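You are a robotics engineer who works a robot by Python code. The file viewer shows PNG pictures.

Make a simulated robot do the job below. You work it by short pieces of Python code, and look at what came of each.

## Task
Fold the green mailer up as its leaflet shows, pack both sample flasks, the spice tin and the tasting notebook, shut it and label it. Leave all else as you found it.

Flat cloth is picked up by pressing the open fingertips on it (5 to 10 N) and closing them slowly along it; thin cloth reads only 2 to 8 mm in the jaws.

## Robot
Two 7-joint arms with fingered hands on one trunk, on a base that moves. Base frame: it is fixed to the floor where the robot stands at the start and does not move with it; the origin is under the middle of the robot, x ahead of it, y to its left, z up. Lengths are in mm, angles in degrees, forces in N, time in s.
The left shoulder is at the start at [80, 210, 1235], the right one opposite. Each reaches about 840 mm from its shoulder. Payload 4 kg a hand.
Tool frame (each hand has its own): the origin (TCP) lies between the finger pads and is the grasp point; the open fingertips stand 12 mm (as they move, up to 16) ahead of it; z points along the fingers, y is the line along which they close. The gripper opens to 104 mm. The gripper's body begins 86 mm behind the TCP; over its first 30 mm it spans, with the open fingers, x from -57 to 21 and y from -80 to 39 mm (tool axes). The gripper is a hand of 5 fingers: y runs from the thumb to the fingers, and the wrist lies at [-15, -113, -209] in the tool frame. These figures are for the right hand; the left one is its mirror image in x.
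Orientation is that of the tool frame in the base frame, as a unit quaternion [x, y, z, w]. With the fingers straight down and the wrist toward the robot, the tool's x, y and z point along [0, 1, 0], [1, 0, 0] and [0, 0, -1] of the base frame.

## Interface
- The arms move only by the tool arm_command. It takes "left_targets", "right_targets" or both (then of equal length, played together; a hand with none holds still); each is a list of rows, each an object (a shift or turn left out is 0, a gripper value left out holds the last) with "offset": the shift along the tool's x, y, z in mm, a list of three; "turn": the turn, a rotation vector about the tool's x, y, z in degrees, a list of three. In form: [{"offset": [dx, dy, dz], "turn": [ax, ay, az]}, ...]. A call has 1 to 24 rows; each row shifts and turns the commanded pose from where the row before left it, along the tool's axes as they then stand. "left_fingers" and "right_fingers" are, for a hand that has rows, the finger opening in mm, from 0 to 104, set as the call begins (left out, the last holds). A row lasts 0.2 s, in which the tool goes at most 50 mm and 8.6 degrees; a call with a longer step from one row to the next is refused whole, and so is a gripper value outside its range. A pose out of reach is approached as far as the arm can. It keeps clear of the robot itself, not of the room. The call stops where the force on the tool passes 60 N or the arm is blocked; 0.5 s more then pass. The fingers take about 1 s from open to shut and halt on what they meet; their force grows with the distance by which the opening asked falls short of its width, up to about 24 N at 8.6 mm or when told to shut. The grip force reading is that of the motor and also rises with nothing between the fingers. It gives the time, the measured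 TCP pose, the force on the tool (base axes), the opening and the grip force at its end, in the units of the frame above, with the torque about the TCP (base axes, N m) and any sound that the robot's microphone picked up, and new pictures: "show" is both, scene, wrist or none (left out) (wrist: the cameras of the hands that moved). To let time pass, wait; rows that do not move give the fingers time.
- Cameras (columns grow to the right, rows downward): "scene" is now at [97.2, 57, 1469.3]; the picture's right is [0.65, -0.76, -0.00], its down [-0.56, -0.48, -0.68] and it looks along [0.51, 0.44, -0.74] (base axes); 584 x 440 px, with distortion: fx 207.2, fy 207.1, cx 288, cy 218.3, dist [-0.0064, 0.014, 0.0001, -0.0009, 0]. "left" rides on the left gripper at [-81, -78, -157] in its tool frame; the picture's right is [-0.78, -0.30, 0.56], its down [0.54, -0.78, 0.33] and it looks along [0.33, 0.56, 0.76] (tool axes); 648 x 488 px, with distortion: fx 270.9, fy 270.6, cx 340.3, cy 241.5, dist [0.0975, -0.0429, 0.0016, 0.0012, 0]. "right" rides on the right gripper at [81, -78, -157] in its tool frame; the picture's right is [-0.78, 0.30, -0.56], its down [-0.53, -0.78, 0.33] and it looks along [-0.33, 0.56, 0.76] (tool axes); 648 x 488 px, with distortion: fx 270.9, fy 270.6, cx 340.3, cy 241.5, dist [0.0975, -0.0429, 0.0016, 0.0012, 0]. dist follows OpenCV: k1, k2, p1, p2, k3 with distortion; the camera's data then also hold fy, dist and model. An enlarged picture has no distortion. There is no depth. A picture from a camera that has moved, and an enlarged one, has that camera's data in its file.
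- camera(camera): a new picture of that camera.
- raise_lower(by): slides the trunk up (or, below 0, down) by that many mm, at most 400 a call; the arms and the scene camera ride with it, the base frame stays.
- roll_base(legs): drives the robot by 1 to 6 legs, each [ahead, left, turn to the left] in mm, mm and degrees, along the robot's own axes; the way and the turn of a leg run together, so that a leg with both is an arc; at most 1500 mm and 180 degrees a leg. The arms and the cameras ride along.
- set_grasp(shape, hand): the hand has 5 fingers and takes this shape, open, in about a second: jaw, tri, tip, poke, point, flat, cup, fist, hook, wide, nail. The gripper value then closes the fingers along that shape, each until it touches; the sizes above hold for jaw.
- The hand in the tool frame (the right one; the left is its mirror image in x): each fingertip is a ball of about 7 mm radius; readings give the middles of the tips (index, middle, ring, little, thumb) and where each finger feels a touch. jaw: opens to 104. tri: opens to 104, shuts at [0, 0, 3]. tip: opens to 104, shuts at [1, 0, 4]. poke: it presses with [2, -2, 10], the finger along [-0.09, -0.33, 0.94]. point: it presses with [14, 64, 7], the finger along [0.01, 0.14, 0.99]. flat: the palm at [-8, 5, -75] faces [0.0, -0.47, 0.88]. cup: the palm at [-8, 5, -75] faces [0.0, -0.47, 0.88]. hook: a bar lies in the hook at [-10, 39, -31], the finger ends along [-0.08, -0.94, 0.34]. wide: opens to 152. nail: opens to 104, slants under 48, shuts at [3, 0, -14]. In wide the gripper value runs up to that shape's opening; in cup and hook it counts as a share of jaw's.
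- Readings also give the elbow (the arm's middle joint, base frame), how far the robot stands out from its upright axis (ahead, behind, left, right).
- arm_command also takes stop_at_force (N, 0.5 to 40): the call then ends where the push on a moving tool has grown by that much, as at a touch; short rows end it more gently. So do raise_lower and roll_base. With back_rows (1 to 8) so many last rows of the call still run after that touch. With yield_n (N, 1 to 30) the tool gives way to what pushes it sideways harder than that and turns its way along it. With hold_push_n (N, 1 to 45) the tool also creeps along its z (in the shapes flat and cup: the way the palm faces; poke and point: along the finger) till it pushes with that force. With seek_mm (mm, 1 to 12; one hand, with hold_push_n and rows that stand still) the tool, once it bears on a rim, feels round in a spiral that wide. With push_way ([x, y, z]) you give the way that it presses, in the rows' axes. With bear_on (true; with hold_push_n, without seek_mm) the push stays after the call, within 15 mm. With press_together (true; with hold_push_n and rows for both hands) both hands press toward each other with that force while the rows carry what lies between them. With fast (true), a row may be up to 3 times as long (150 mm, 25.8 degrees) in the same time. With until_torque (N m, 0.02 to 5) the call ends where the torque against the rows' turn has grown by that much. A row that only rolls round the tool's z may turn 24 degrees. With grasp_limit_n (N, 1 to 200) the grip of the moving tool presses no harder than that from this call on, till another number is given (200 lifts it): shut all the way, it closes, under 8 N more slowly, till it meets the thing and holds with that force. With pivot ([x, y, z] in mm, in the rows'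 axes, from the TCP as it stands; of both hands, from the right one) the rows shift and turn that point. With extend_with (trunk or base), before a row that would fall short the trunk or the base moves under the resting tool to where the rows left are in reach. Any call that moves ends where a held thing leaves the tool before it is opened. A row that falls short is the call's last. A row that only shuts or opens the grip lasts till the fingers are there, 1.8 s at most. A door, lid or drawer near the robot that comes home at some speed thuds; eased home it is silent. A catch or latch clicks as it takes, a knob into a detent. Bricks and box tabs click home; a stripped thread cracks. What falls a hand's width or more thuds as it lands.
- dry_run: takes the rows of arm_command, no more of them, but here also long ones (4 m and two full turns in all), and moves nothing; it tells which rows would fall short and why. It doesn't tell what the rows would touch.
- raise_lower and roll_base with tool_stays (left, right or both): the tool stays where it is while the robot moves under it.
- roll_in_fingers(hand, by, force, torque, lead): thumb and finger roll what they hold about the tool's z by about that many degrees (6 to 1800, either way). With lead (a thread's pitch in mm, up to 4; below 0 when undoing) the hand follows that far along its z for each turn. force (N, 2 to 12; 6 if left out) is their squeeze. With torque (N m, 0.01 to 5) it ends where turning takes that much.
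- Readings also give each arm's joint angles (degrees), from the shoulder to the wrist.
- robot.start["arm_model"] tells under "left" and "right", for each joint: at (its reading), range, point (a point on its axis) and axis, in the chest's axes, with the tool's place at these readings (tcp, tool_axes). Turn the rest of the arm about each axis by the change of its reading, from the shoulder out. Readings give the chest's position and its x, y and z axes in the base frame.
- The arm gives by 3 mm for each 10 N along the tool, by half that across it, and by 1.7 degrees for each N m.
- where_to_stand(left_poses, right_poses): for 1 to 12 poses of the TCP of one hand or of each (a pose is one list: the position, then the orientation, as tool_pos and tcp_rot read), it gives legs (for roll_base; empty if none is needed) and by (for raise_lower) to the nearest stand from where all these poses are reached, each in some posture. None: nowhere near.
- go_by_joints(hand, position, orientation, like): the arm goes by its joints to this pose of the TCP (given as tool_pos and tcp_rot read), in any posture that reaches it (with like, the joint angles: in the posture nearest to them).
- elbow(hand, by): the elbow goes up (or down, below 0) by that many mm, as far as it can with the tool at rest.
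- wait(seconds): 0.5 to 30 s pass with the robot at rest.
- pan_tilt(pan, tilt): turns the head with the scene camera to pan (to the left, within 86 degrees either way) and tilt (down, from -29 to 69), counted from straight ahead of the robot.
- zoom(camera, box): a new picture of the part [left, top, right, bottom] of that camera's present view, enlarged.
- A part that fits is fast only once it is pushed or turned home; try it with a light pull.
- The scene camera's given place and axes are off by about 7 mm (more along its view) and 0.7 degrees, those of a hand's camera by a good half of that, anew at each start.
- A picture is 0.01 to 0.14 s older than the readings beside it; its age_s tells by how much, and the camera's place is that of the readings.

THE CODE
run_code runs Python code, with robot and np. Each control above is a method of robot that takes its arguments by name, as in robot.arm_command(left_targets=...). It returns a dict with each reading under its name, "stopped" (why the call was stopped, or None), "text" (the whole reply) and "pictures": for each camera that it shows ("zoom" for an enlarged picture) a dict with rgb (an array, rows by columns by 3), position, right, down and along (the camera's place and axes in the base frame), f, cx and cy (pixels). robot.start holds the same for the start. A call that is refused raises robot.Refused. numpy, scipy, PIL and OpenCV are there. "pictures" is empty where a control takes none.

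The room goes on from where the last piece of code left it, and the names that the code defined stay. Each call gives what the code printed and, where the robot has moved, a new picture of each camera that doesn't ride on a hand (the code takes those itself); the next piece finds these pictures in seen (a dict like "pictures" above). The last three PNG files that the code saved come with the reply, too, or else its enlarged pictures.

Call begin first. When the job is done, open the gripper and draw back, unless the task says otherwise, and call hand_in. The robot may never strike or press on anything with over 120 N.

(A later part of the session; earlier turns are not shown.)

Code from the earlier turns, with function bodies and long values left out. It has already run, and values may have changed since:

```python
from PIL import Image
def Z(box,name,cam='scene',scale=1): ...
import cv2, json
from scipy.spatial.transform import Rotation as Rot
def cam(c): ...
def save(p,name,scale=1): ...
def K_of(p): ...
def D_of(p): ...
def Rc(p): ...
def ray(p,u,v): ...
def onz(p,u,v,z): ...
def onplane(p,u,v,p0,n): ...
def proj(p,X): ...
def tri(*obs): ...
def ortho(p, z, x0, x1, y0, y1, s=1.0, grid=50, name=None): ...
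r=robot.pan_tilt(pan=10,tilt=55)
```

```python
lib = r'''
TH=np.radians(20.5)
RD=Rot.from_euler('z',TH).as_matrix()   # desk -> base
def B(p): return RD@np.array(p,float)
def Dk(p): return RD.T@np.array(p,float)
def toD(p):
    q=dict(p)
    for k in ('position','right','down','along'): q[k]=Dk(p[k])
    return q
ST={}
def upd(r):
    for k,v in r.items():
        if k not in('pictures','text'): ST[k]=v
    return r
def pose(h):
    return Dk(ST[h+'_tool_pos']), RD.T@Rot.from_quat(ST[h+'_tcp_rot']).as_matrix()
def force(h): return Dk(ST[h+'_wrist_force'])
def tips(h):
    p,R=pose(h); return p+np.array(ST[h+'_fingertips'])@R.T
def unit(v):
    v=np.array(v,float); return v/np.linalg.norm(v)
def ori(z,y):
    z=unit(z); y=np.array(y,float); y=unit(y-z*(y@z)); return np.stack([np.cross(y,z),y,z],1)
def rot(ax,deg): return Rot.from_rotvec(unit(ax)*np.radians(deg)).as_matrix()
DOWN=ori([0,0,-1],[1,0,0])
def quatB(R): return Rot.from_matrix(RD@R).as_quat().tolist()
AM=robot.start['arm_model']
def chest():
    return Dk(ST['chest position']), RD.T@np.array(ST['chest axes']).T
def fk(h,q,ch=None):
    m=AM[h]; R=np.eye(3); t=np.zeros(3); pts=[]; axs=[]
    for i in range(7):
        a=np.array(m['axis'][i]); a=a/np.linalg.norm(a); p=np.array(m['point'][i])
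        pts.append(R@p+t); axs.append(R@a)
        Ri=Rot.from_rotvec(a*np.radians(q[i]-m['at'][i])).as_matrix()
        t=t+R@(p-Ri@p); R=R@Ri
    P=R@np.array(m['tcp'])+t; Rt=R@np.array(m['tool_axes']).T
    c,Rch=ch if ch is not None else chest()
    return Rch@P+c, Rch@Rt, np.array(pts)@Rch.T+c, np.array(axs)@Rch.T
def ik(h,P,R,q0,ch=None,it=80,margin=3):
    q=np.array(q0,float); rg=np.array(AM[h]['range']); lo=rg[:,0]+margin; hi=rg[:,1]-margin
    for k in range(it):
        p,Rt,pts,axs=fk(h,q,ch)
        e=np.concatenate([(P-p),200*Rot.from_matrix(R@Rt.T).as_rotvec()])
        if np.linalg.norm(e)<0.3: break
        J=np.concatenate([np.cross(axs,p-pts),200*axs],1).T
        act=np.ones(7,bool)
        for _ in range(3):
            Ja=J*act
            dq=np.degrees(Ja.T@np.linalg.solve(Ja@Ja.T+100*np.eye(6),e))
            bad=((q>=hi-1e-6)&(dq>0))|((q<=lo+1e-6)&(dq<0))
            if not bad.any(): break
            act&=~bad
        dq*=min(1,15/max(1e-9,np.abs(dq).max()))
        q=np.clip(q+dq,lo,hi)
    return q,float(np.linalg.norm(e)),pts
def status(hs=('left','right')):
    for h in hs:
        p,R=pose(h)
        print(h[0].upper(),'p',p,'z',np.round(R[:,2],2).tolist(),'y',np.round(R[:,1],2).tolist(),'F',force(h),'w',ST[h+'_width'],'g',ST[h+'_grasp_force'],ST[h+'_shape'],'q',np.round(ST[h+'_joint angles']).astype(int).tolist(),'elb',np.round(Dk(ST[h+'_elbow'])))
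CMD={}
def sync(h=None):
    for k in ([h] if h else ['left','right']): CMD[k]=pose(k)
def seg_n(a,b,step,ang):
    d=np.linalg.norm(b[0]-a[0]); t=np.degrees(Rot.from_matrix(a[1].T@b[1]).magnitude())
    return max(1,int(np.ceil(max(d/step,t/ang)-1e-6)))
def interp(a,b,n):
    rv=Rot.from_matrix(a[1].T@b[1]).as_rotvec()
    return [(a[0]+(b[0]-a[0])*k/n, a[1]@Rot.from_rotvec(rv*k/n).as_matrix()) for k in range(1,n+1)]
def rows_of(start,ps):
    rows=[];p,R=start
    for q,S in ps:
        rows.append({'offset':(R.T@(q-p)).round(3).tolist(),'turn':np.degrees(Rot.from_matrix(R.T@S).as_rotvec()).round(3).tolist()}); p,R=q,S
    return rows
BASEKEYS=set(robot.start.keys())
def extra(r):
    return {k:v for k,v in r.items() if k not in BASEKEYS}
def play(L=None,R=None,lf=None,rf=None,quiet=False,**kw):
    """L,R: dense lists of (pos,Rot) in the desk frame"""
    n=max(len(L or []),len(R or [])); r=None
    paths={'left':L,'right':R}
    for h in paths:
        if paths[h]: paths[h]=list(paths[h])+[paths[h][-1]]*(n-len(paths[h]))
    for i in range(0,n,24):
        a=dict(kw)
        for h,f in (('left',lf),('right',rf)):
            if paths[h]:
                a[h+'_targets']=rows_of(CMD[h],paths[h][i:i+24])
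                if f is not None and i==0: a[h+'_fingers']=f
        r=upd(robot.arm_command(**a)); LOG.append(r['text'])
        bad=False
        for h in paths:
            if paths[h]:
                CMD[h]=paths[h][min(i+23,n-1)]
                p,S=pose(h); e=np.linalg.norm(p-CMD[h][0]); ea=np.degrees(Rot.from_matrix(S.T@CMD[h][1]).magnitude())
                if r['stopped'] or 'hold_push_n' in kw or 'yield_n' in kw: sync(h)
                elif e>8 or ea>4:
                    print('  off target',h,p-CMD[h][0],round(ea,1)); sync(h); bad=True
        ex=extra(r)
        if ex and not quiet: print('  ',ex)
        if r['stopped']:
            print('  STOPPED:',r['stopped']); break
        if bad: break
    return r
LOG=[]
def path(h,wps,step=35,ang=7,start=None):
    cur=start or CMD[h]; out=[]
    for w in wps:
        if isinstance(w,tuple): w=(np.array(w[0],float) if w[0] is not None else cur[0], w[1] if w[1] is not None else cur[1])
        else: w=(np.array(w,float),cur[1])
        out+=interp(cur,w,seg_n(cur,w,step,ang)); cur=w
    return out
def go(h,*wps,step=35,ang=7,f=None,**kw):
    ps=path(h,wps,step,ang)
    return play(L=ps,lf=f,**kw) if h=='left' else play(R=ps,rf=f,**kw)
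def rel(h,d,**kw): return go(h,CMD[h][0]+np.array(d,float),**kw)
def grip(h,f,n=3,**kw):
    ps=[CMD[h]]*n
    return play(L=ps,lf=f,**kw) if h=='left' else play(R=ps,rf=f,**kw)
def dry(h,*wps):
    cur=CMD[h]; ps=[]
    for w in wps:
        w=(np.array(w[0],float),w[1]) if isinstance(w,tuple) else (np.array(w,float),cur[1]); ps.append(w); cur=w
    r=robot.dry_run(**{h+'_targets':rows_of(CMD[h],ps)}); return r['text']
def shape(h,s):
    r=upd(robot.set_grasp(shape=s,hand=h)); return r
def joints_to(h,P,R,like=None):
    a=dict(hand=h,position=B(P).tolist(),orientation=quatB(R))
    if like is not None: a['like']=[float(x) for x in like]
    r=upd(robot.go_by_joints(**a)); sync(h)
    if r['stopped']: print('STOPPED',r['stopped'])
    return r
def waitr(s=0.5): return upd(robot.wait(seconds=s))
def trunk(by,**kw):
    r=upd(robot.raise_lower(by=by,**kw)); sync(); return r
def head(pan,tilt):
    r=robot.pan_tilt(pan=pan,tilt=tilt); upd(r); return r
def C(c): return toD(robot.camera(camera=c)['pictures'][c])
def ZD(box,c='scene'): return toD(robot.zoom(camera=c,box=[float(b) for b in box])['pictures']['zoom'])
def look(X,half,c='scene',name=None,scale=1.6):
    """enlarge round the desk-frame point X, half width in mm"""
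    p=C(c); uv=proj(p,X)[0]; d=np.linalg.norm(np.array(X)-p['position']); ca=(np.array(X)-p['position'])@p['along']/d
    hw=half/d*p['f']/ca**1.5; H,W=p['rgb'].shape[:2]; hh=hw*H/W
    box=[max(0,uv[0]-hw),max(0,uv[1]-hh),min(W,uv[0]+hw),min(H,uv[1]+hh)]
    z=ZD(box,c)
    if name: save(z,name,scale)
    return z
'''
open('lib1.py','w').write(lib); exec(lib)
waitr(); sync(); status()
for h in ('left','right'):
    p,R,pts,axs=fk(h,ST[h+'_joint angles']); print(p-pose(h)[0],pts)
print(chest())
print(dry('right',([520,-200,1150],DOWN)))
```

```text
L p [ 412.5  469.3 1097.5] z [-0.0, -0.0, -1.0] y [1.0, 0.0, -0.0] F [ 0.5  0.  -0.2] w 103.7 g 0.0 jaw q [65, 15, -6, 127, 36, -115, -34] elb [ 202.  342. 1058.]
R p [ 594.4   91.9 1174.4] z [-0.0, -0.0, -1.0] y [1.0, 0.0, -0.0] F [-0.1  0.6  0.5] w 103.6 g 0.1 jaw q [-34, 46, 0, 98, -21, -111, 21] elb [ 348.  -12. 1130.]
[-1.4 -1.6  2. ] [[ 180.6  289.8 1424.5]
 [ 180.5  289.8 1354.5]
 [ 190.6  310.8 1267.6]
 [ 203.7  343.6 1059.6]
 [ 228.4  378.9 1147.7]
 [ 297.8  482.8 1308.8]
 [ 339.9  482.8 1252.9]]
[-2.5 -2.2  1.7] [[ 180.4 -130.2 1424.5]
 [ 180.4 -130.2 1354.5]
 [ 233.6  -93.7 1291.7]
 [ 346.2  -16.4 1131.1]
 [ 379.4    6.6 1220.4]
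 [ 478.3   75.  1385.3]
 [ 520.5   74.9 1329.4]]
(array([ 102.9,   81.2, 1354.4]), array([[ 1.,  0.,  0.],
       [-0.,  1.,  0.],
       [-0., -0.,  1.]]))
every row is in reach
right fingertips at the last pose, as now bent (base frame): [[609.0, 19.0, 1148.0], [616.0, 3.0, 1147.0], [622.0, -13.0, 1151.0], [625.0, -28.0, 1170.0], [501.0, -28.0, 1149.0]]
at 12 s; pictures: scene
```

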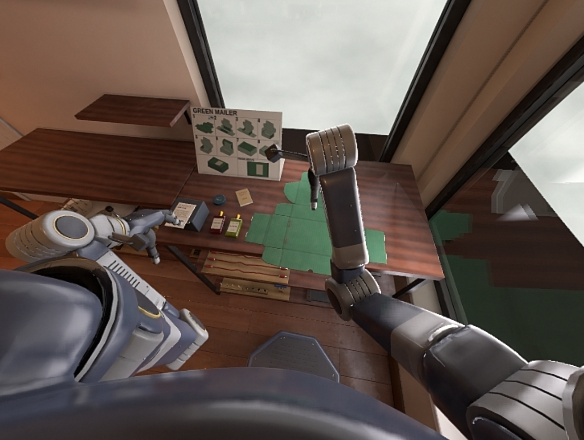

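```python
def pitchR(a,yaw=0,roll=0):
    # a: fingers tilted forward from straight down; yaw about vertical (left +); roll about tool z
    return rot([0,0,1],yaw)@rot([0,1,0],-a)@DOWN@rot([0,0,1],roll)
print(pitchR(30))
go('right',([500,-170,1080],pitchR(25)))
status()
head(0,55)
pS=look([720,64,865],330,name='z1.png')
```

```text
[[ 0.   0.9  0.5]
 [ 1.   0.   0. ]
 [ 0.   0.5 -0.9]]
   {"right joints allow a turn about the tool's z of": [90.0, -60.0]}
L p [ 413.3  468.4 1098.1] z [-0.0, -0.0, -1.0] y [1.0, 0.0, -0.0] F [-0.3 -0.7  1. ] w 103.7 g 0.1 jaw q [64, 15, -6, 127, 36, -115, -34] elb [ 202.  342. 1058.]
R p [ 499.6 -171.3 1082. ] z [0.42, 0.0, -0.91] y [0.91, 0.0, 0.42] F [-0.2  0.5  0. ] w 103.6 g 0.0 jaw q [-7, -23, 24, 135, 23, -53, -13] elb [  46. -138. 1084.]
at 15 s; pictures: scene, z1.png
```

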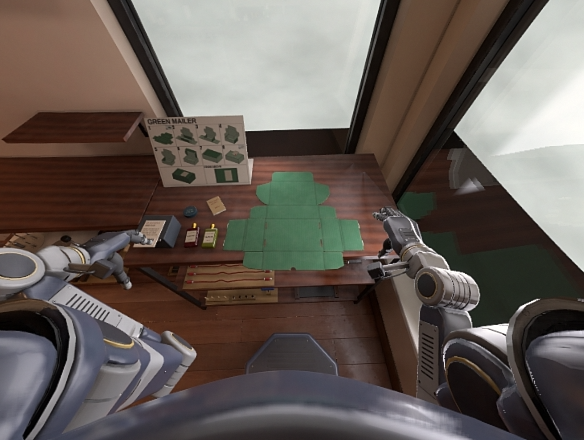

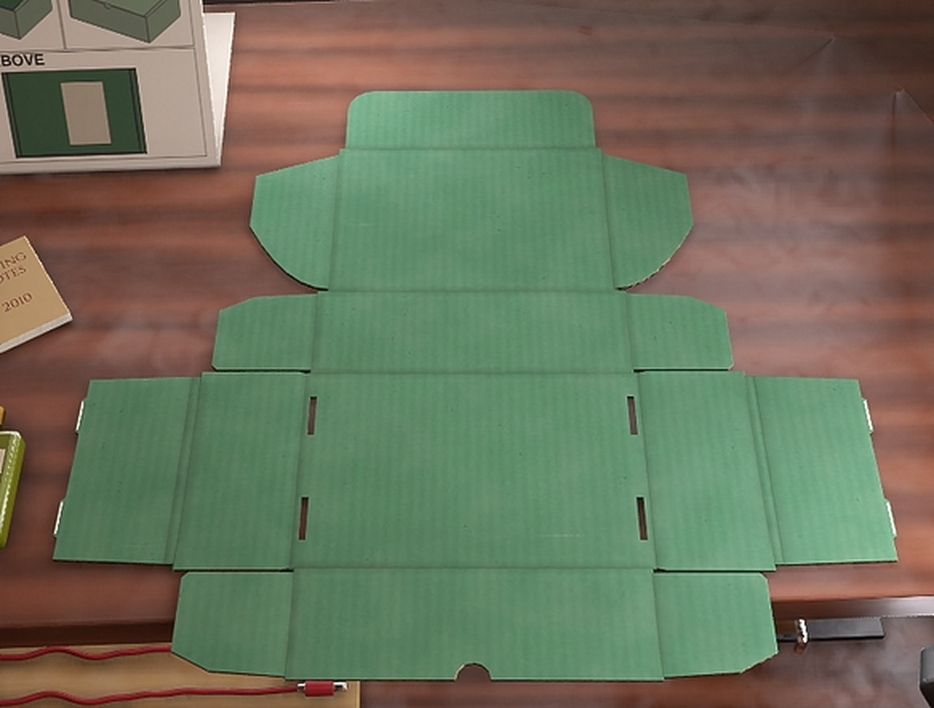

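```python
ortho(pS,865,460,990,-220,360,2.0,20,'o1.png');
pw=C('scene'); ortho(pw,865,400,1150,-500,900,0.9,50,'o2.png');
```

```text
at 15 s; pictures: o1.png, o2.png
```

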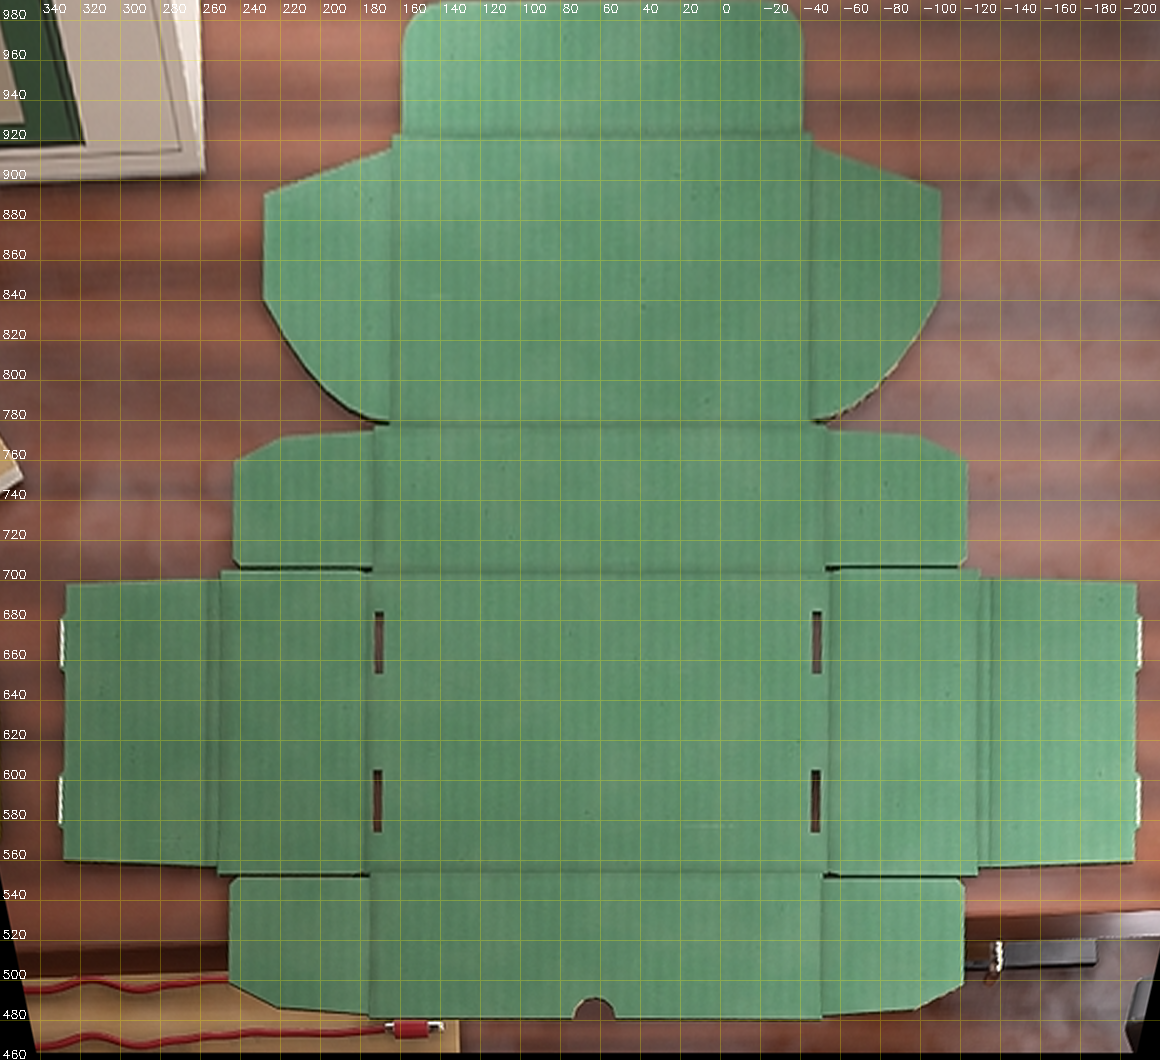

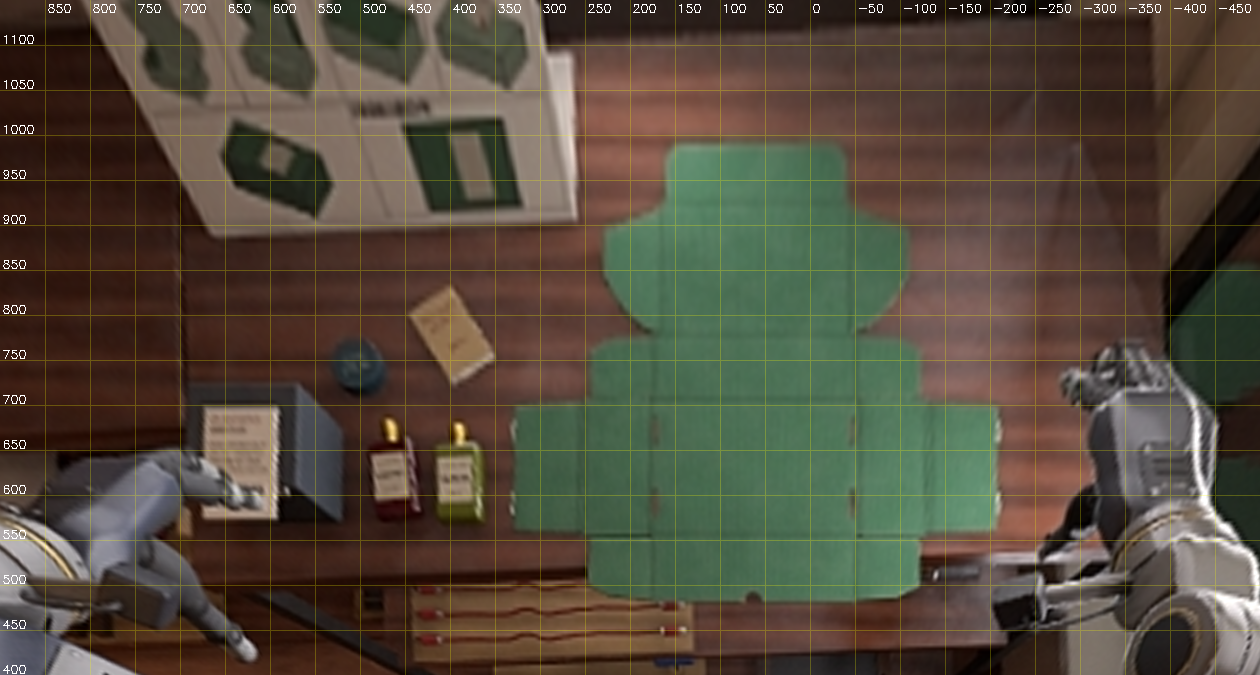

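```python
Rs=ori([0,-1,0],[1,0,0])
print(dry('left',([480,300,1150],pitchR(30,-45)),([480,100,1200],Rs)))
go('left',([480,300,1150],pitchR(30,-45)),([480,100,1200],Rs))
status()
ims=[]
def snap(X,half,c='scene'):
    return look(X,half,c)['rgb']
for s,f in (('jaw',104),('jaw',10),('nail',40),('nail',5),('point',None),('poke',None)):
    if ST['left_shape']!=s: shape('left',s)
    if f is not None: grip('left',f,n=5,quiet=True)
    print(s,f,ST['left_fingertips'],ST['left_width'])
    ims.append(snap([470,150,1200],120))
def mosaic(ims,cols,name,w=584,h=440):
    ims=[cv2.resize(i,(w,h),interpolation=cv2.INTER_CUBIC) for i in ims]
    while len(ims)%cols: ims.append(np.zeros_like(ims[0]))
    Image.fromarray(np.vstack([np.hstack(ims[i:i+cols]) for i in range(0,len(ims),cols)])).save(name)
mosaic(ims,3,'m.png')
```

```text
every row is in reach
left fingertips at the last pose, as now bent (base frame): [[470.0, 278.0, 1208.0], [471.0, 278.0, 1191.0], [471.0, 282.0, 1174.0], [461.0, 299.0, 1159.0], [360.0, 238.0, 1202.0]]
   {"left joints allow a turn about the tool's z of": [200.0, -140.0]}
L p [ 479.7  101.  1201.8] z [-0.0, -1.0, -0.0] y [1.0, -0.0, -0.0] F [-0.3  0.6  0.9] w 103.7 g 0.2 jaw q [38, -16, -26, 123, 75, -69, 20] elb [  97.  236. 1069.]
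R p [ 499.7 -171.7 1080. ] z [0.43, 0.0, -0.9] y [0.9, -0.0, 0.43] F [ 0.   0.3 -0.5] w 103.6 g 0.1 jaw q [-7, -24, 24, 135, 23, -52, -13] elb [  39. -137. 1087.]
jaw 104 [[-6.0, 58.1, 1.7], [11.2, 59.2, 4.0], [27.6, 59.8, -0.1], [42.8, 56.9, -18.5], [0.0, -59.1, 1.9]] 103.7
jaw 10 [[-6.0, 12.1, 3.6], [10.9, 11.8, 4.8], [27.3, 12.2, 0.5], [42.8, 15.5, -11.6], [-0.8, -12.9, 2.3]] 11.0
nail 40 [[-0.8, 27.4, -13.9], [8.9, -3.3, -47.5], [25.1, -6.6, -55.0], [36.1, -8.3, -62.5], [-1.5, -27.8, -15.6]] 40.3
nail 5 [[-3.8, 10.7, -14.5], [8.7, -4.2, -47.0], [25.0, -7.0, -55.4], [37.6, -8.1, -61.9], [-1.8, -10.5, -15.4]] 5.6
point None [[-14.3, 64.4, -0.6], [9.4, -8.1, -51.6], [24.5, -9.8, -60.3], [36.9, -10.5, -61.0], [-17.6, 33.8, -28.3]] 0.0
poke None [[-2.0, 6.1, 5.4], [8.9, -4.2, -42.8], [25.5, -6.8, -51.3], [38.5, -8.8, -57.2], [-10.8, 1.3, -39.0]] 0.0
at 33 s; pictures: scene, m.png
```

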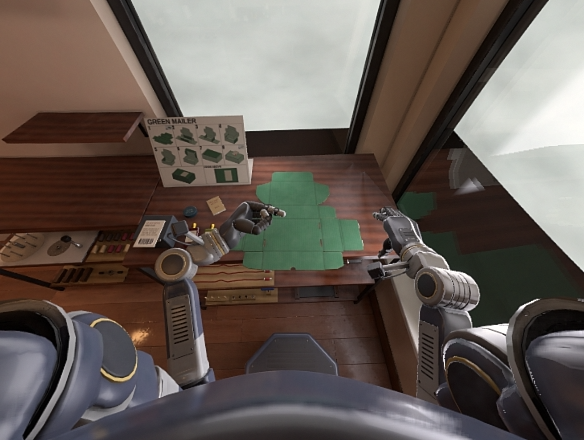

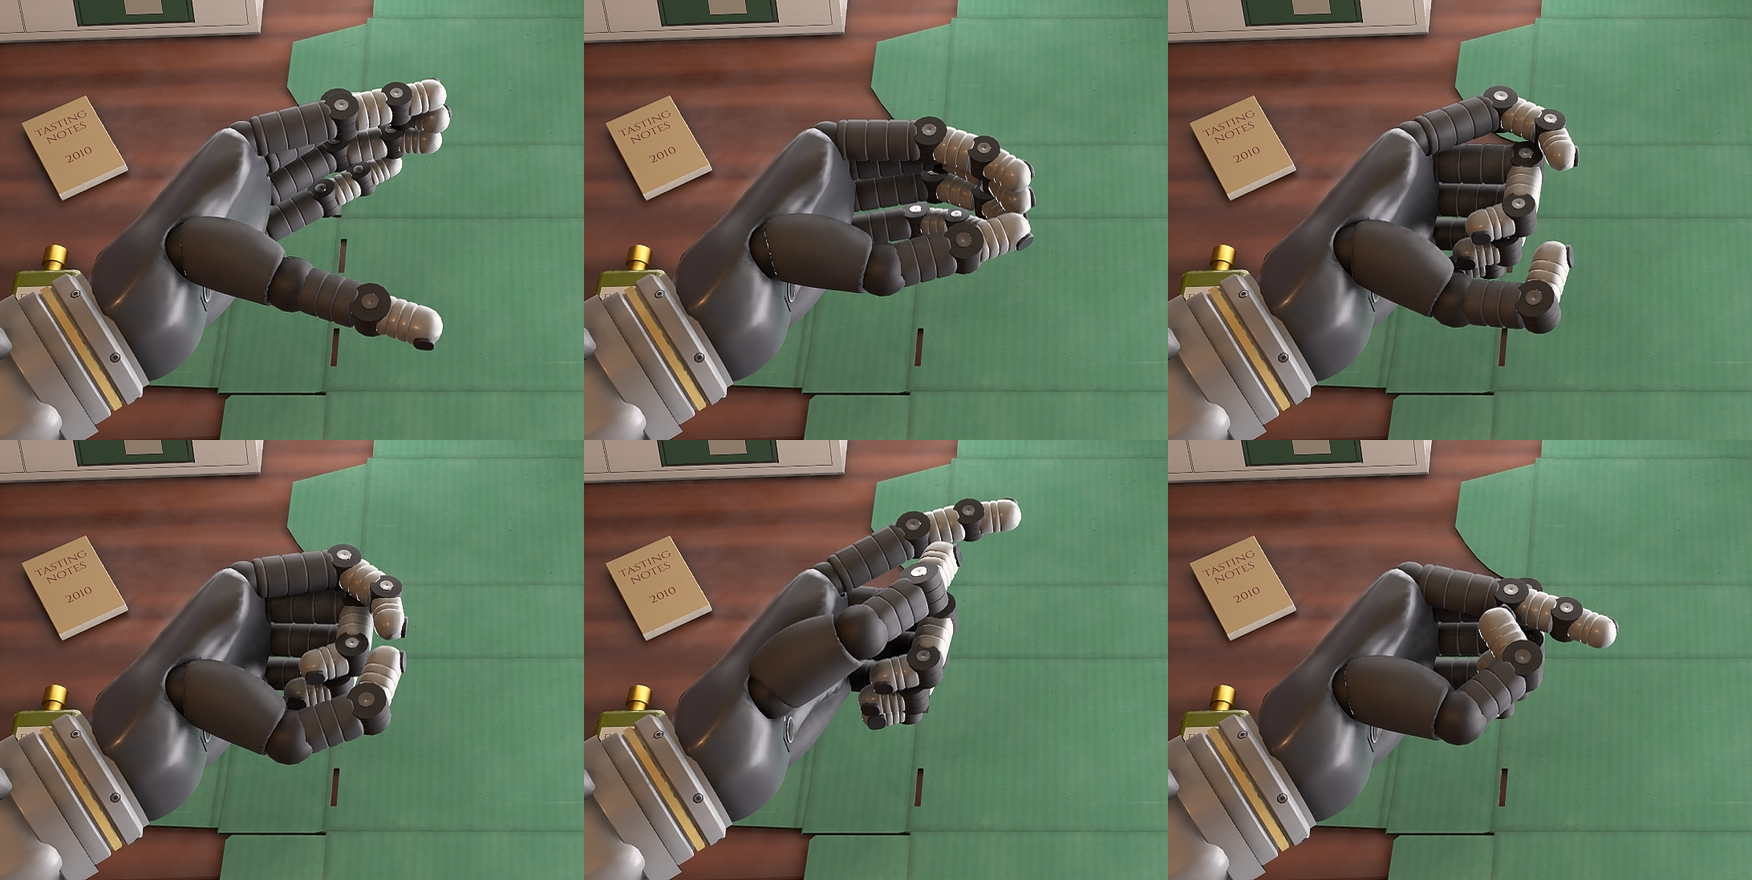

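```python
def planeview(p,O,ex,ey,xr,yr,s=2.0,grid=20):
    # picture: right = ex, up = ey
    xs=np.arange(xr[0],xr[1],1/s); ys=np.arange(yr[1],yr[0],-1/s)
    XX,YY=np.meshgrid(xs,ys)
    P=np.array(O,float)+XX.reshape(-1,1)*np.array(ex,float)+YY.reshape(-1,1)*np.array(ey,float)
    uv=proj(p,P).astype(np.float32)
    im=np.ascontiguousarray(cv2.remap(p['rgb'],uv[:,0].reshape(XX.shape),uv[:,1].reshape(XX.shape),cv2.INTER_CUBIC))
    if grid:
        ov=im.copy()
        for x in np.arange(np.ceil(xr[0]/grid)*grid,xr[1],grid):
            c=int(round((x-xr[0])*s)); cv2.line(ov,(c,0),(c,im.shape[0]),(255,255,0),1)
            for a in (im,ov): cv2.putText(a,str(int(x)),(c+1,11),0,0.35,(255,255,255),1)
        for y in np.arange(np.ceil(yr[0]/grid)*grid,yr[1],grid):
            r=int(round((yr[1]-y)*s)); cv2.line(ov,(0,r),(im.shape[1],r),(255,255,0),1)
            for a in (im,ov): cv2.putText(a,str(int(y)),(1,r-2),0,0.35,(255,255,255),1)
        im=cv2.addWeighted(im,0.78,ov,0.22,0)
    return im
ims=[]
for s,f in (('flat',None),('cup',None),('hook',104),('hook',0),('fist',None),('tip',20),('tri',20),('nail',46),('jaw',0)):
    if ST['left_shape']!=s: shape('left',s)
    if f is not None: grip('left',f,n=5,quiet=True)
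    print(s,f,ST['left_fingertips'],ST['left_width'])
    p,R=pose('left'); z=look([480,160,1200],170)
    ims.append(planeview(z,p,R[:,2],R[:,1],(-200,60),(-100,120),2.0))
mosaic(ims,3,'m.png',520,440)
```

```text
flat None [[-10.7, 92.4, -19.9], [10.4, 100.0, -12.9], [33.4, 96.0, -20.2], [55.3, 66.8, -26.7], [-43.9, 54.0, -46.0]] 0.0
cup None [[-19.2, 98.2, -27.0], [9.4, 109.2, -23.1], [36.6, 99.0, -25.4], [63.7, 77.5, -38.9], [-50.6, 44.2, -37.4]] 60.0
hook 104 [[-8.6, 32.9, -16.4], [11.5, 37.3, -10.1], [27.7, 30.8, -15.8], [47.3, 21.3, -30.6], [-49.7, 48.1, -41.5]] 39.9
hook 0 [[-6.7, 3.0, -56.9], [9.9, 3.2, -56.1], [27.2, 0.1, -57.1], [44.3, -1.4, -61.7], [-39.4, 53.3, -43.6]] 0.6
fist None [[-4.9, -4.9, -57.4], [9.0, -8.2, -55.3], [25.2, -9.7, -59.9], [38.0, -10.2, -62.1], [-21.4, 20.9, -20.3]] 0.0
tip 20 [[-0.1, 17.6, 3.8], [9.5, -4.3, -46.4], [24.6, -7.0, -54.7], [36.3, -8.2, -60.7], [-0.3, -17.4, 2.9]] 18.4
tri 20 [[-9.8, 17.1, 4.1], [8.4, 16.8, 3.5], [24.6, -7.0, -54.7], [36.6, -8.1, -61.6], [0.2, -18.4, 2.9]] 20.2
nail 46 [[-1.2, 29.9, -14.0], [7.8, -4.1, -47.0], [24.6, -7.0, -54.7], [36.2, -8.0, -62.6], [-1.5, -31.7, -15.1]] 45.8
jaw 0 [[-6.0, 28.3, 4.3], [11.3, 3.0, 4.0], [27.6, 2.3, 0.1], [42.9, 5.9, -12.1], [0.2, -3.7, 3.2]] 5.6
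at 59 s; pictures: scene, m.png
```

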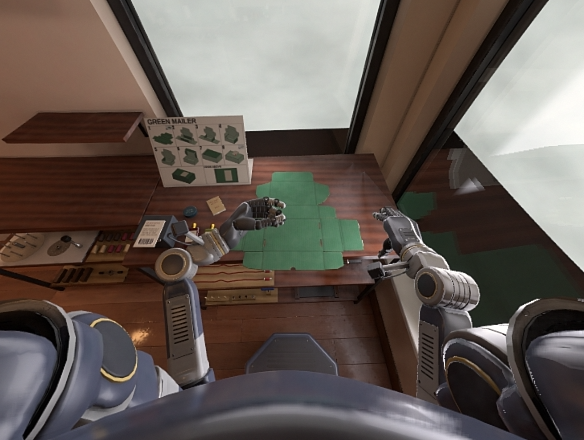

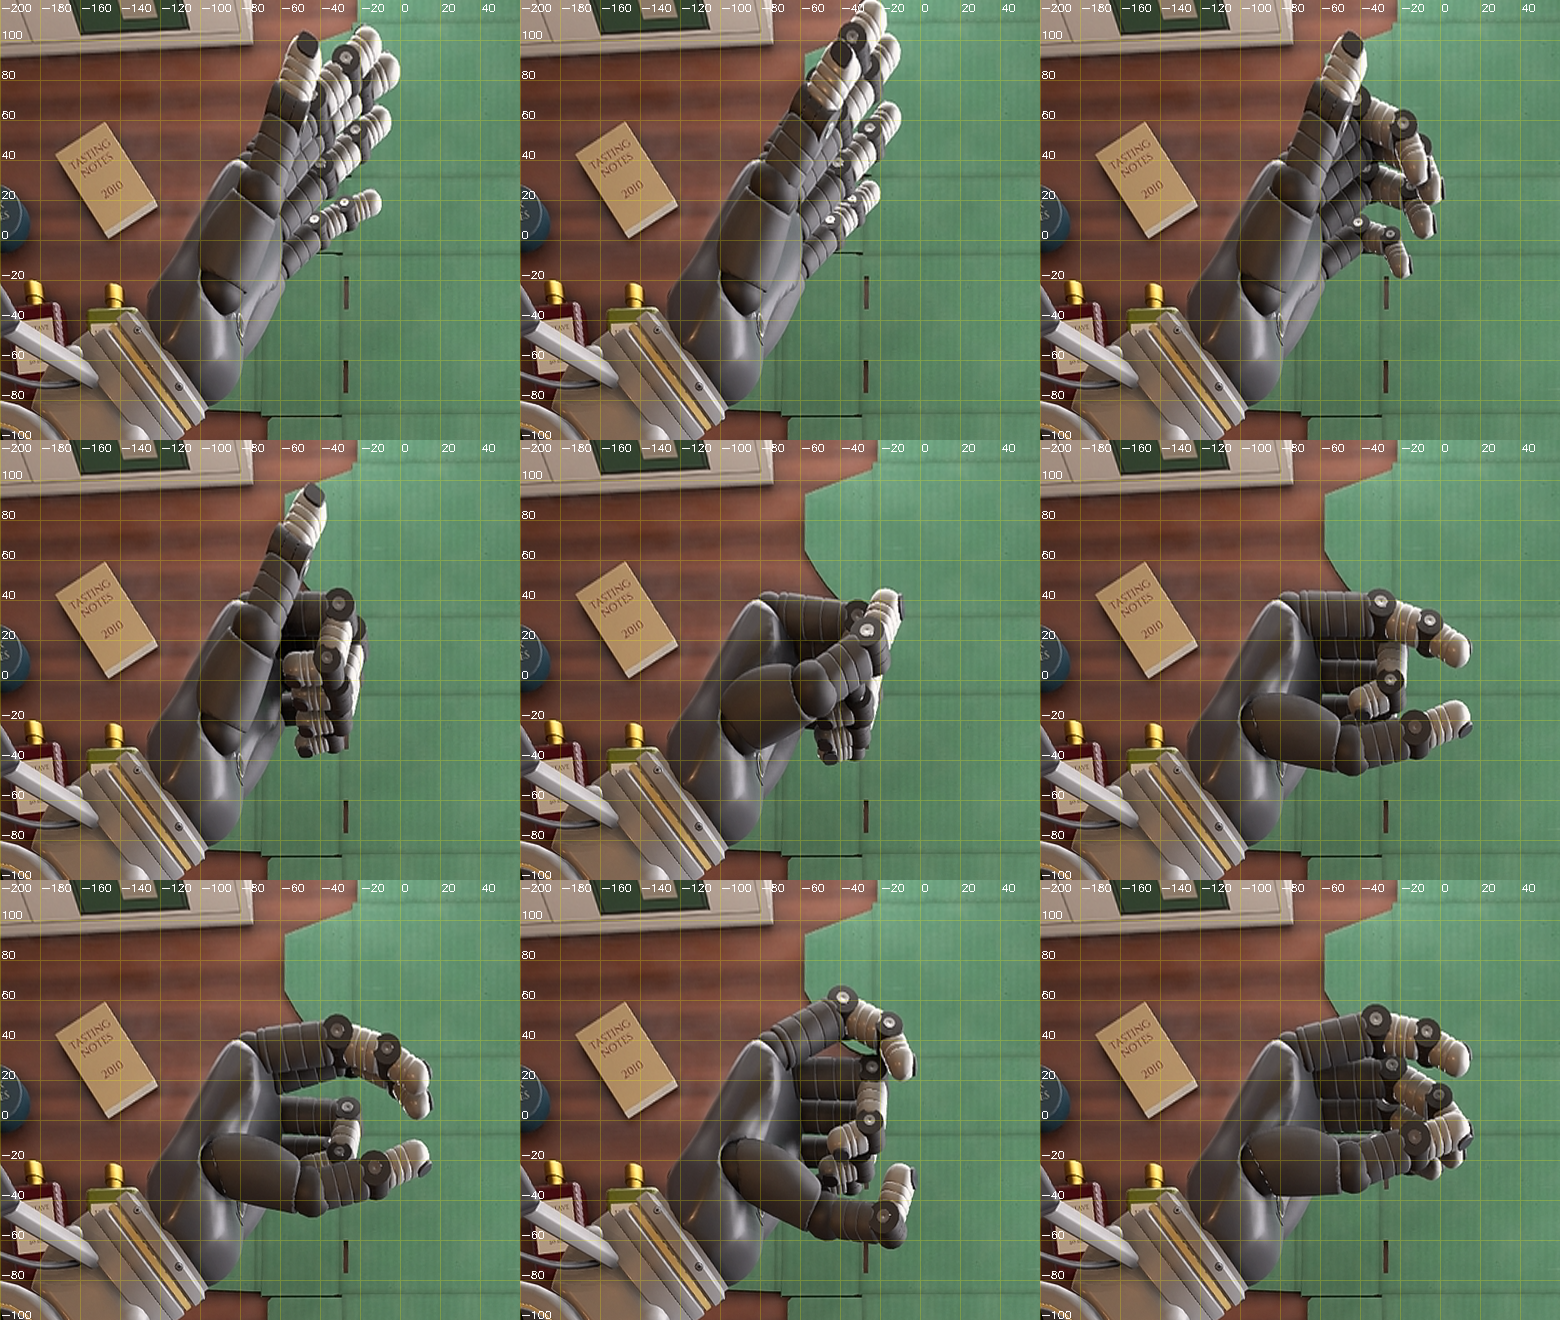

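```python
shape('left','poke')
CAL=[]
def grab(c):
    p=C(c); CAL.append((c,p))
    return p
ims=[]
for P,R in (([520,250,1050],pitchR(25,-40)),([560,200,960],pitchR(15,-10)),([640,260,980],pitchR(10,-75)),([520,120,1000],pitchR(10,15)),([560,330,1060],pitchR(30,-60))):
    go('left',(P,R),quiet=True); waitr(0.5); ims.append(grab('left')['rgb']); status(['left'])
go('left',([480,430,1080],pitchR(25,-10)),quiet=True)
mosaic(ims,3,'m.png')
```

```text
L p [ 519.7  251.6 1051.8] z [0.32, -0.27, -0.91] y [0.69, -0.59, 0.42] F [ 0.9 -1.   0.2] w 0.0 g 0.0 poke q [41, -5, -14, 118, 54, -83, -59] elb [ 144.  266. 1056.]
L p [558.6 199.1 962.5] z [0.26, -0.04, -0.97] y [0.95, -0.17, 0.26] F [-1.  -0.7  0. ] w 0.0 g 0.1 poke q [36, -13, -41, 110, 0, -48, -10] elb [ 107.  256. 1065.]
L p [640.4 260.1 981.3] z [0.05, -0.17, -0.98] y [0.25, -0.95, 0.18] F [-0.2  0.9 -0.2] w 0.0 g 0.0 poke q [34, 39, -34, 64, 66, -87, -77] elb [ 321.  395. 1108.]
L p [ 519.5  119.3 1001.6] z [0.17, 0.05, -0.98] y [0.95, 0.25, 0.18] F [0.4 0.4 1. ] w 0.0 g 0.1 poke q [7, 8, -56, 108, -36, -90, 58] elb [ 206.  310. 1054.]
L p [ 561.7  330.4 1061.7] z [0.25, -0.43, -0.87] y [0.43, -0.75, 0.5] F [-0.  -0.4 -0.1] w 0.0 g 0.1 poke q [41, 21, -4, 88, 72, -103, -74] elb [ 248.  348. 1067.]
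at 79 s; pictures: scene, m.png
```

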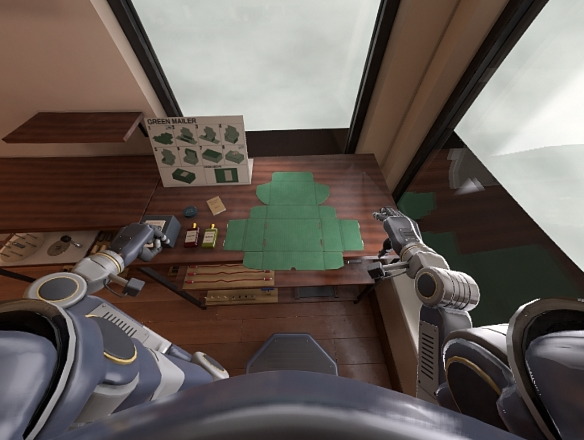

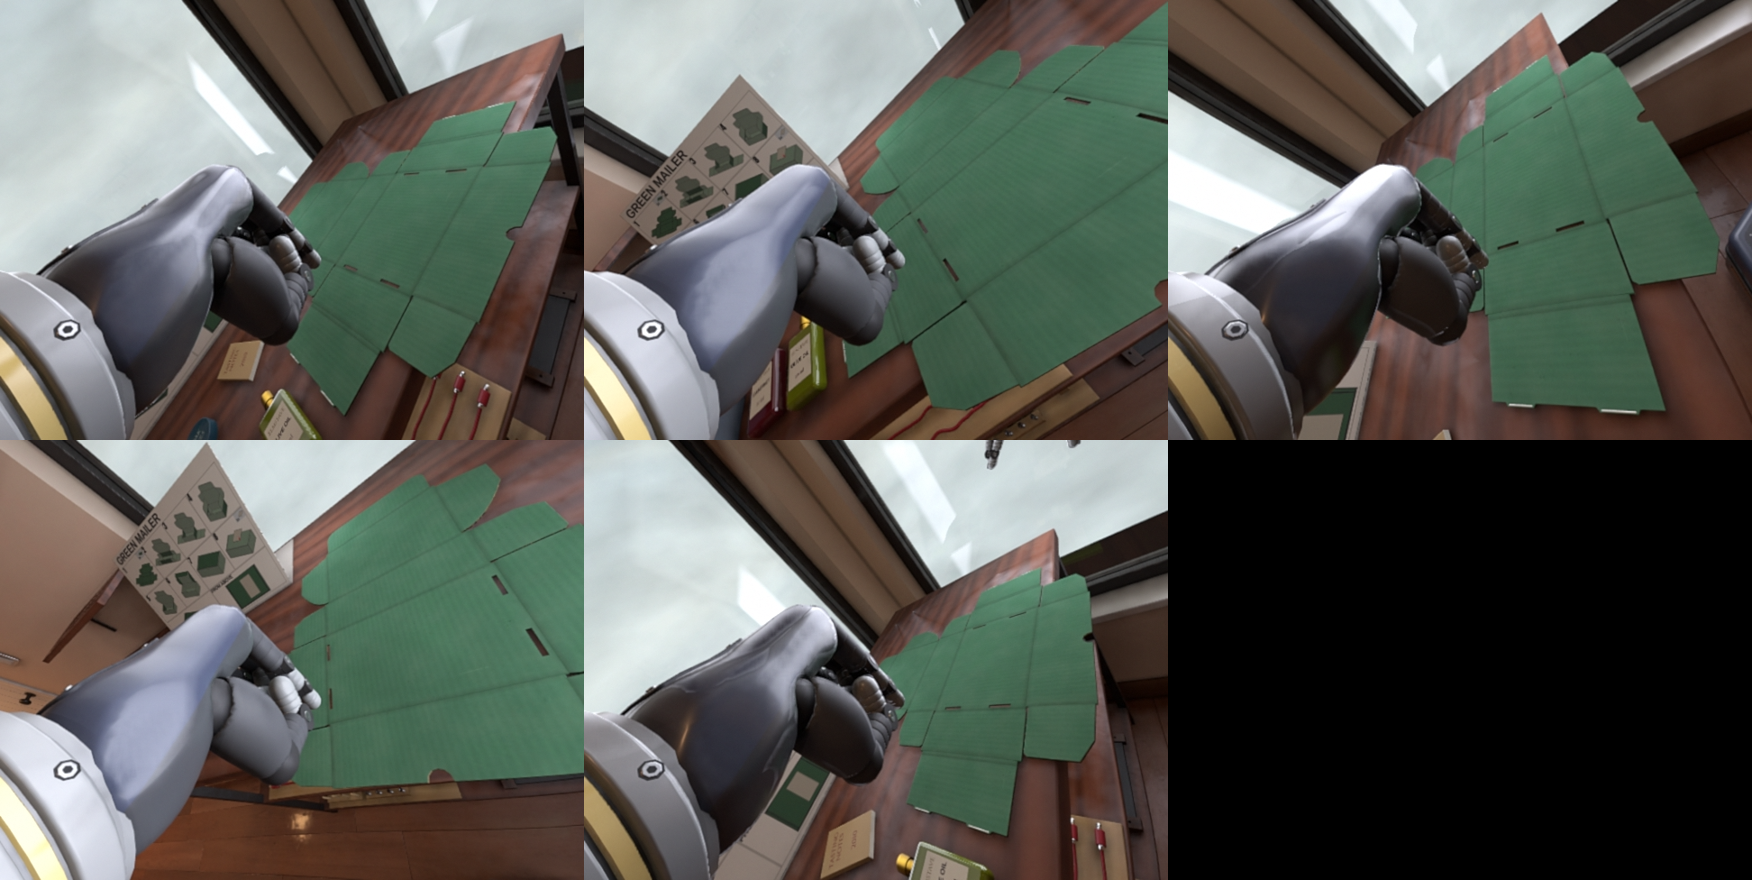

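```python
shape('right','poke')
ims=[]
for P,R in (([520,-110,1050],pitchR(25,30)),([560,-70,970],pitchR(15,10)),([620,-90,990],pitchR(10,55)),([520,0,1000],pitchR(10,-10)),([480,-60,1020],pitchR(0,25))):
    go('right',(P,R),quiet=True); waitr(0.5); ims.append(grab('right')['rgb']); status(['right'])
    if Dk(ST['right_elbow'])[1]<-290: print('elbow!'); break
go('right',([470,-190,1080],pitchR(25,0)),quiet=True)
mosaic(ims,3,'m.png')
for pan,tilt in ((0,55),(25,45),(-25,60),(0,35),(0,69)):
    head(pan,tilt); waitr(0.5); CAL.append(('scene',look([720,64,865],330)))
head(0,55); status()
```

```text
R p [ 518.9 -111.  1050.3] z [0.37, 0.21, -0.91] y [0.78, 0.45, 0.42] F [ 0.8 -1.1  0.1] w 0.0 g 0.0 poke q [-18, -13, 38, 122, 53, -67, -48] elb [  99. -143. 1066.]
R p [560.8 -71.4 971.2] z [0.26, 0.04, -0.97] y [0.95, 0.17, 0.26] F [0.1 0.5 0.4] w 0.0 g 0.1 poke q [-22, -10, 16, 112, 6, -50, -4] elb [ 113. -151. 1062.]
R p [619.7 -91.2 990.9] z [0.1, 0.14, -0.99] y [0.57, 0.8, 0.17] F [-0.7  0.2  0.2] w 0.0 g 0.1 poke q [-7, 24, 29, 85, 34, -92, -70] elb [ 284. -106. 1076.]
R p [ 519.8   -0.3 1001.4] z [0.17, -0.03, -0.98] y [0.97, -0.17, 0.17] F [-0.2 -0.7 -0.6] w 0.0 g 0.0 poke q [-40, -3, 4, 115, -33, -78, 44] elb [ 152. -154. 1056.]
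R p [ 479.6  -60.6 1020.7] z [0.0, 0.01, -1.0] y [0.91, 0.42, 0.01] F [-0.3 -0.3  0.2] w 0.0 g 0.1 poke q [-26, -5, 23, 126, 15, -86, -18] elb [ 134. -140. 1059.]
L p [ 480.9  429.5 1081.6] z [0.42, -0.08, -0.91] y [0.89, -0.16, 0.42] F [-0.8  0.3 -0.2] w 0.0 g 0.1 poke q [51, -2, 8, 122, 56, -88, -54] elb [ 165.  265. 1056.]
R p [ 470.9 -190.5 1080.6] z [0.43, -0.0, -0.9] y [0.9, -0.0, 0.43] F [0.6 0.1 1. ] w 0.0 g 0.1 poke q [-10, -33, 33, 137, 33, -47, -16] elb [   3. -151. 1112.]
at 105 s; pictures: scene, m.png
```

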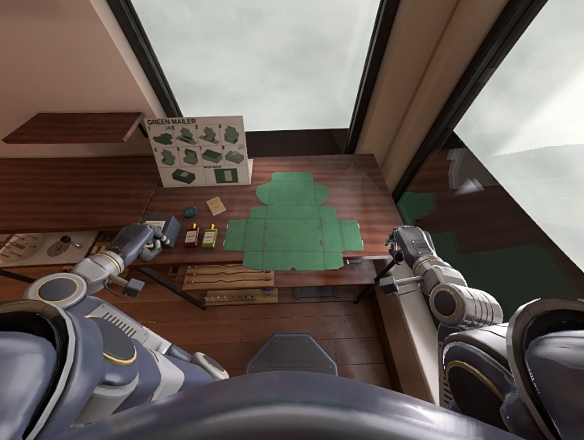

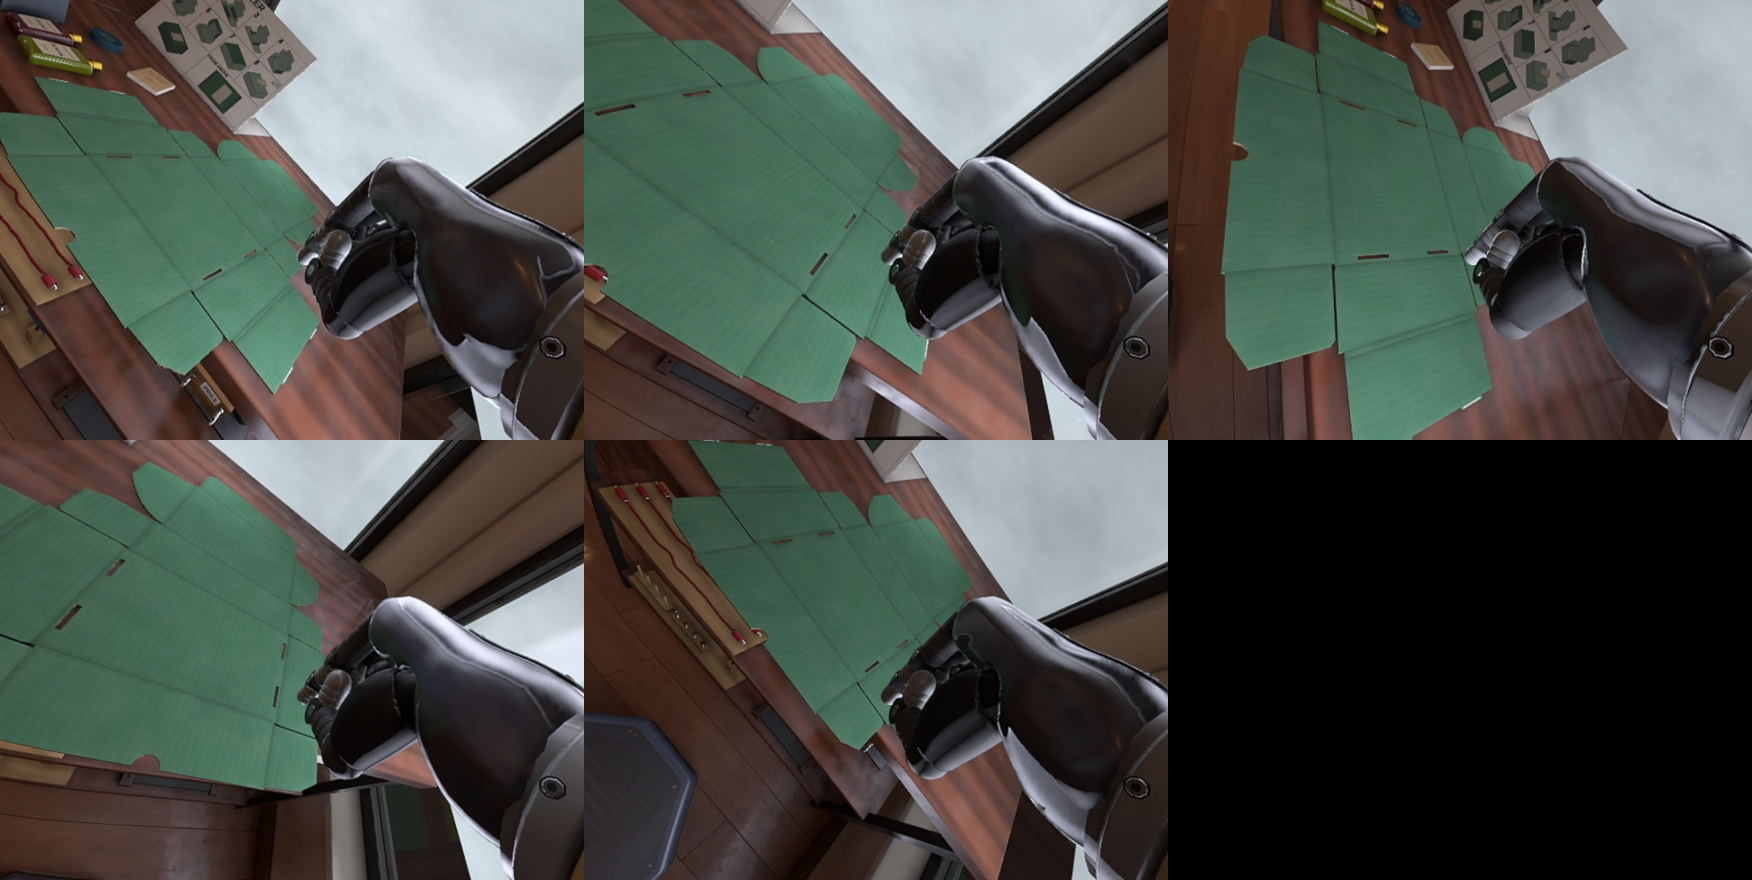

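```python
from scipy.optimize import least_squares
def green(im):
    f=im.astype(np.float32); g=(f[...,1]-f[...,0])/(f.sum(2)+20)
    return np.clip((g-0.0)/0.10,0,1).astype(np.float32)
X0,X1,Y0,Y1,S=440,1040,-260,390,2.0
ref=green(ortho(pS,865,X0,X1,Y0,Y1,S,0))
feat=[(669,171),(590,171.5),(669,-48),(590,-48),(490,62),(560,328),(698,327),(560,-207),(698,-208),(490,235),(490,-112),(765,238),(765,-118),(893,228),(894,-110),(982,152),(982,-34),(920,164),(920,-45),(553,248),(553,-125),(703,247),(703,-127),(777,172),(777,-52)]
def rc(u,v): return int(round((X1-u)*S)),int(round((Y1-v)*S))
OBS=[]
for ci,(c,p) in enumerate(CAL):
    im=ortho(p,865,X0,X1,Y0,Y1,S,0); g=green(im); valid=im.sum(2)>0; n=0
    for fi,(u,v) in enumerate(feat):
        r0,c0=rc(u,v); h=44; m=36
        if not valid[r0-h-8:r0+h+8,c0-h-8:c0+h+8].all(): continue
        T=cv2.GaussianBlur(ref,(0,0),2)[r0-h:r0+h+1,c0-h:c0+h+1]; W=cv2.GaussianBlur(g,(0,0),1.5)[r0-h-m:r0+h+m+1,c0-h-m:c0+h+m+1]
        res=cv2.matchTemplate(W,T,cv2.TM_CCOEFF_NORMED); _,mx,_,loc=cv2.minMaxLoc(res)
        if mx<0.9 or min(loc)==0 or max(loc)==2*m: continue
        X=np.array([u-(loc[1]-m)/S,v-(loc[0]-m)/S,865]); uv=proj(p,X)[0]
        OBS.append((ci,fi,uv)); n+=1
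    print(c,n,end='; ')
def corr(p,x):
    q=dict(p); R=Rc(p); q['position']=p['position']+R.T@x[:3]
    R2=Rot.from_rotvec(np.radians(x[3:6])).as_matrix()@R
    q['right'],q['down'],q['along']=R2; return q
CI={'scene':0,'left':1,'right':2}
def resid(x):
    cs=[corr(p,x[6*CI[c]:6*CI[c]+6]) for c,p in CAL]; z=x[18]; F=x[19:].reshape(-1,2); out=[]
    for ci,fi,uv in OBS:
        p=cs[ci]; X=np.array([F[fi,0],F[fi,1],z]); d=np.linalg.norm(X-p['position'])
        out+=list((proj(p,X)[0]-uv)*d/p['f']/0.7)
    out+=list(x[0:3]/5)+list(x[3:6]/0.5)+list(x[6:9]/3)+list(x[9:12]/0.3)+list(x[12:15]/3)+list(x[15:18]/0.3)
    out+=list((F-np.array(feat)).ravel()/30)
    return np.array(out)
x0=np.concatenate([np.zeros(18),[865],np.array(feat,float).ravel()])
sol=least_squares(resid,x0,loss='soft_l1')
np.set_printoptions(precision=2)
print('\n',sol.x[:18].reshape(3,6),sol.x[18]); rr=resid(sol.x)[:2*len(OBS)].reshape(-1,2)*0.7
for ci in range(len(CAL)): 
    e=[np.linalg.norm(rr[k]) for k,o in enumerate(OBS) if o[0]==ci]; print(CAL[ci][0],round(np.median(e),2),round(max(e),2),end='; ')
print('\n',(sol.x[19:].reshape(-1,2)-np.array(feat)).T)
np.set_printoptions(precision=1)
```

```text
left 16; left 15; left 15; left 14; left 19; right 9; right 6; right 6; right 5; right 4; scene 22; scene 20; scene 19; scene 18; scene 23; 
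 [[  3.43   0.52 -14.16  -0.29   0.77  -0.41]
 [ -0.8    0.62   4.19   0.02  -0.45   0.18]
 [ -2.25   7.29   4.67  -0.03   0.17   0.2 ]] 862.3589513270998
left 0.92 2.08; left 0.83 9.69; left 0.46 3.11; left 0.95 10.32; left 0.6 4.55; right 0.52 2.53; right 2.15 3.3; right 1.39 2.18; right 0.57 1.18; right 1.38 1.71; scene 0.16 0.59; scene 0.23 0.86; scene 0.4 0.69; scene 0.31 0.92; scene 0.38 0.71; 
 [[ 6.45  4.06  5.07  3.13  1.09  3.88  8.64  1.84  3.98  1.64  0.72  9.72  6.32 14.04  9.36 15.64 12.77 13.71 10.47  3.53  1.96  8.2   4.73  9.55  7.26]
 [10.77 10.67  5.96  5.91  7.63 15.4  15.56  4.14  3.63 11.96  4.06 12.58  4.83 12.86  4.85 10.87  6.53 11.29  6.04 12.68  4.69 13.    4.72 11.14  5.91]]
at 105 s; pictures: none, as the robot has not moved
```

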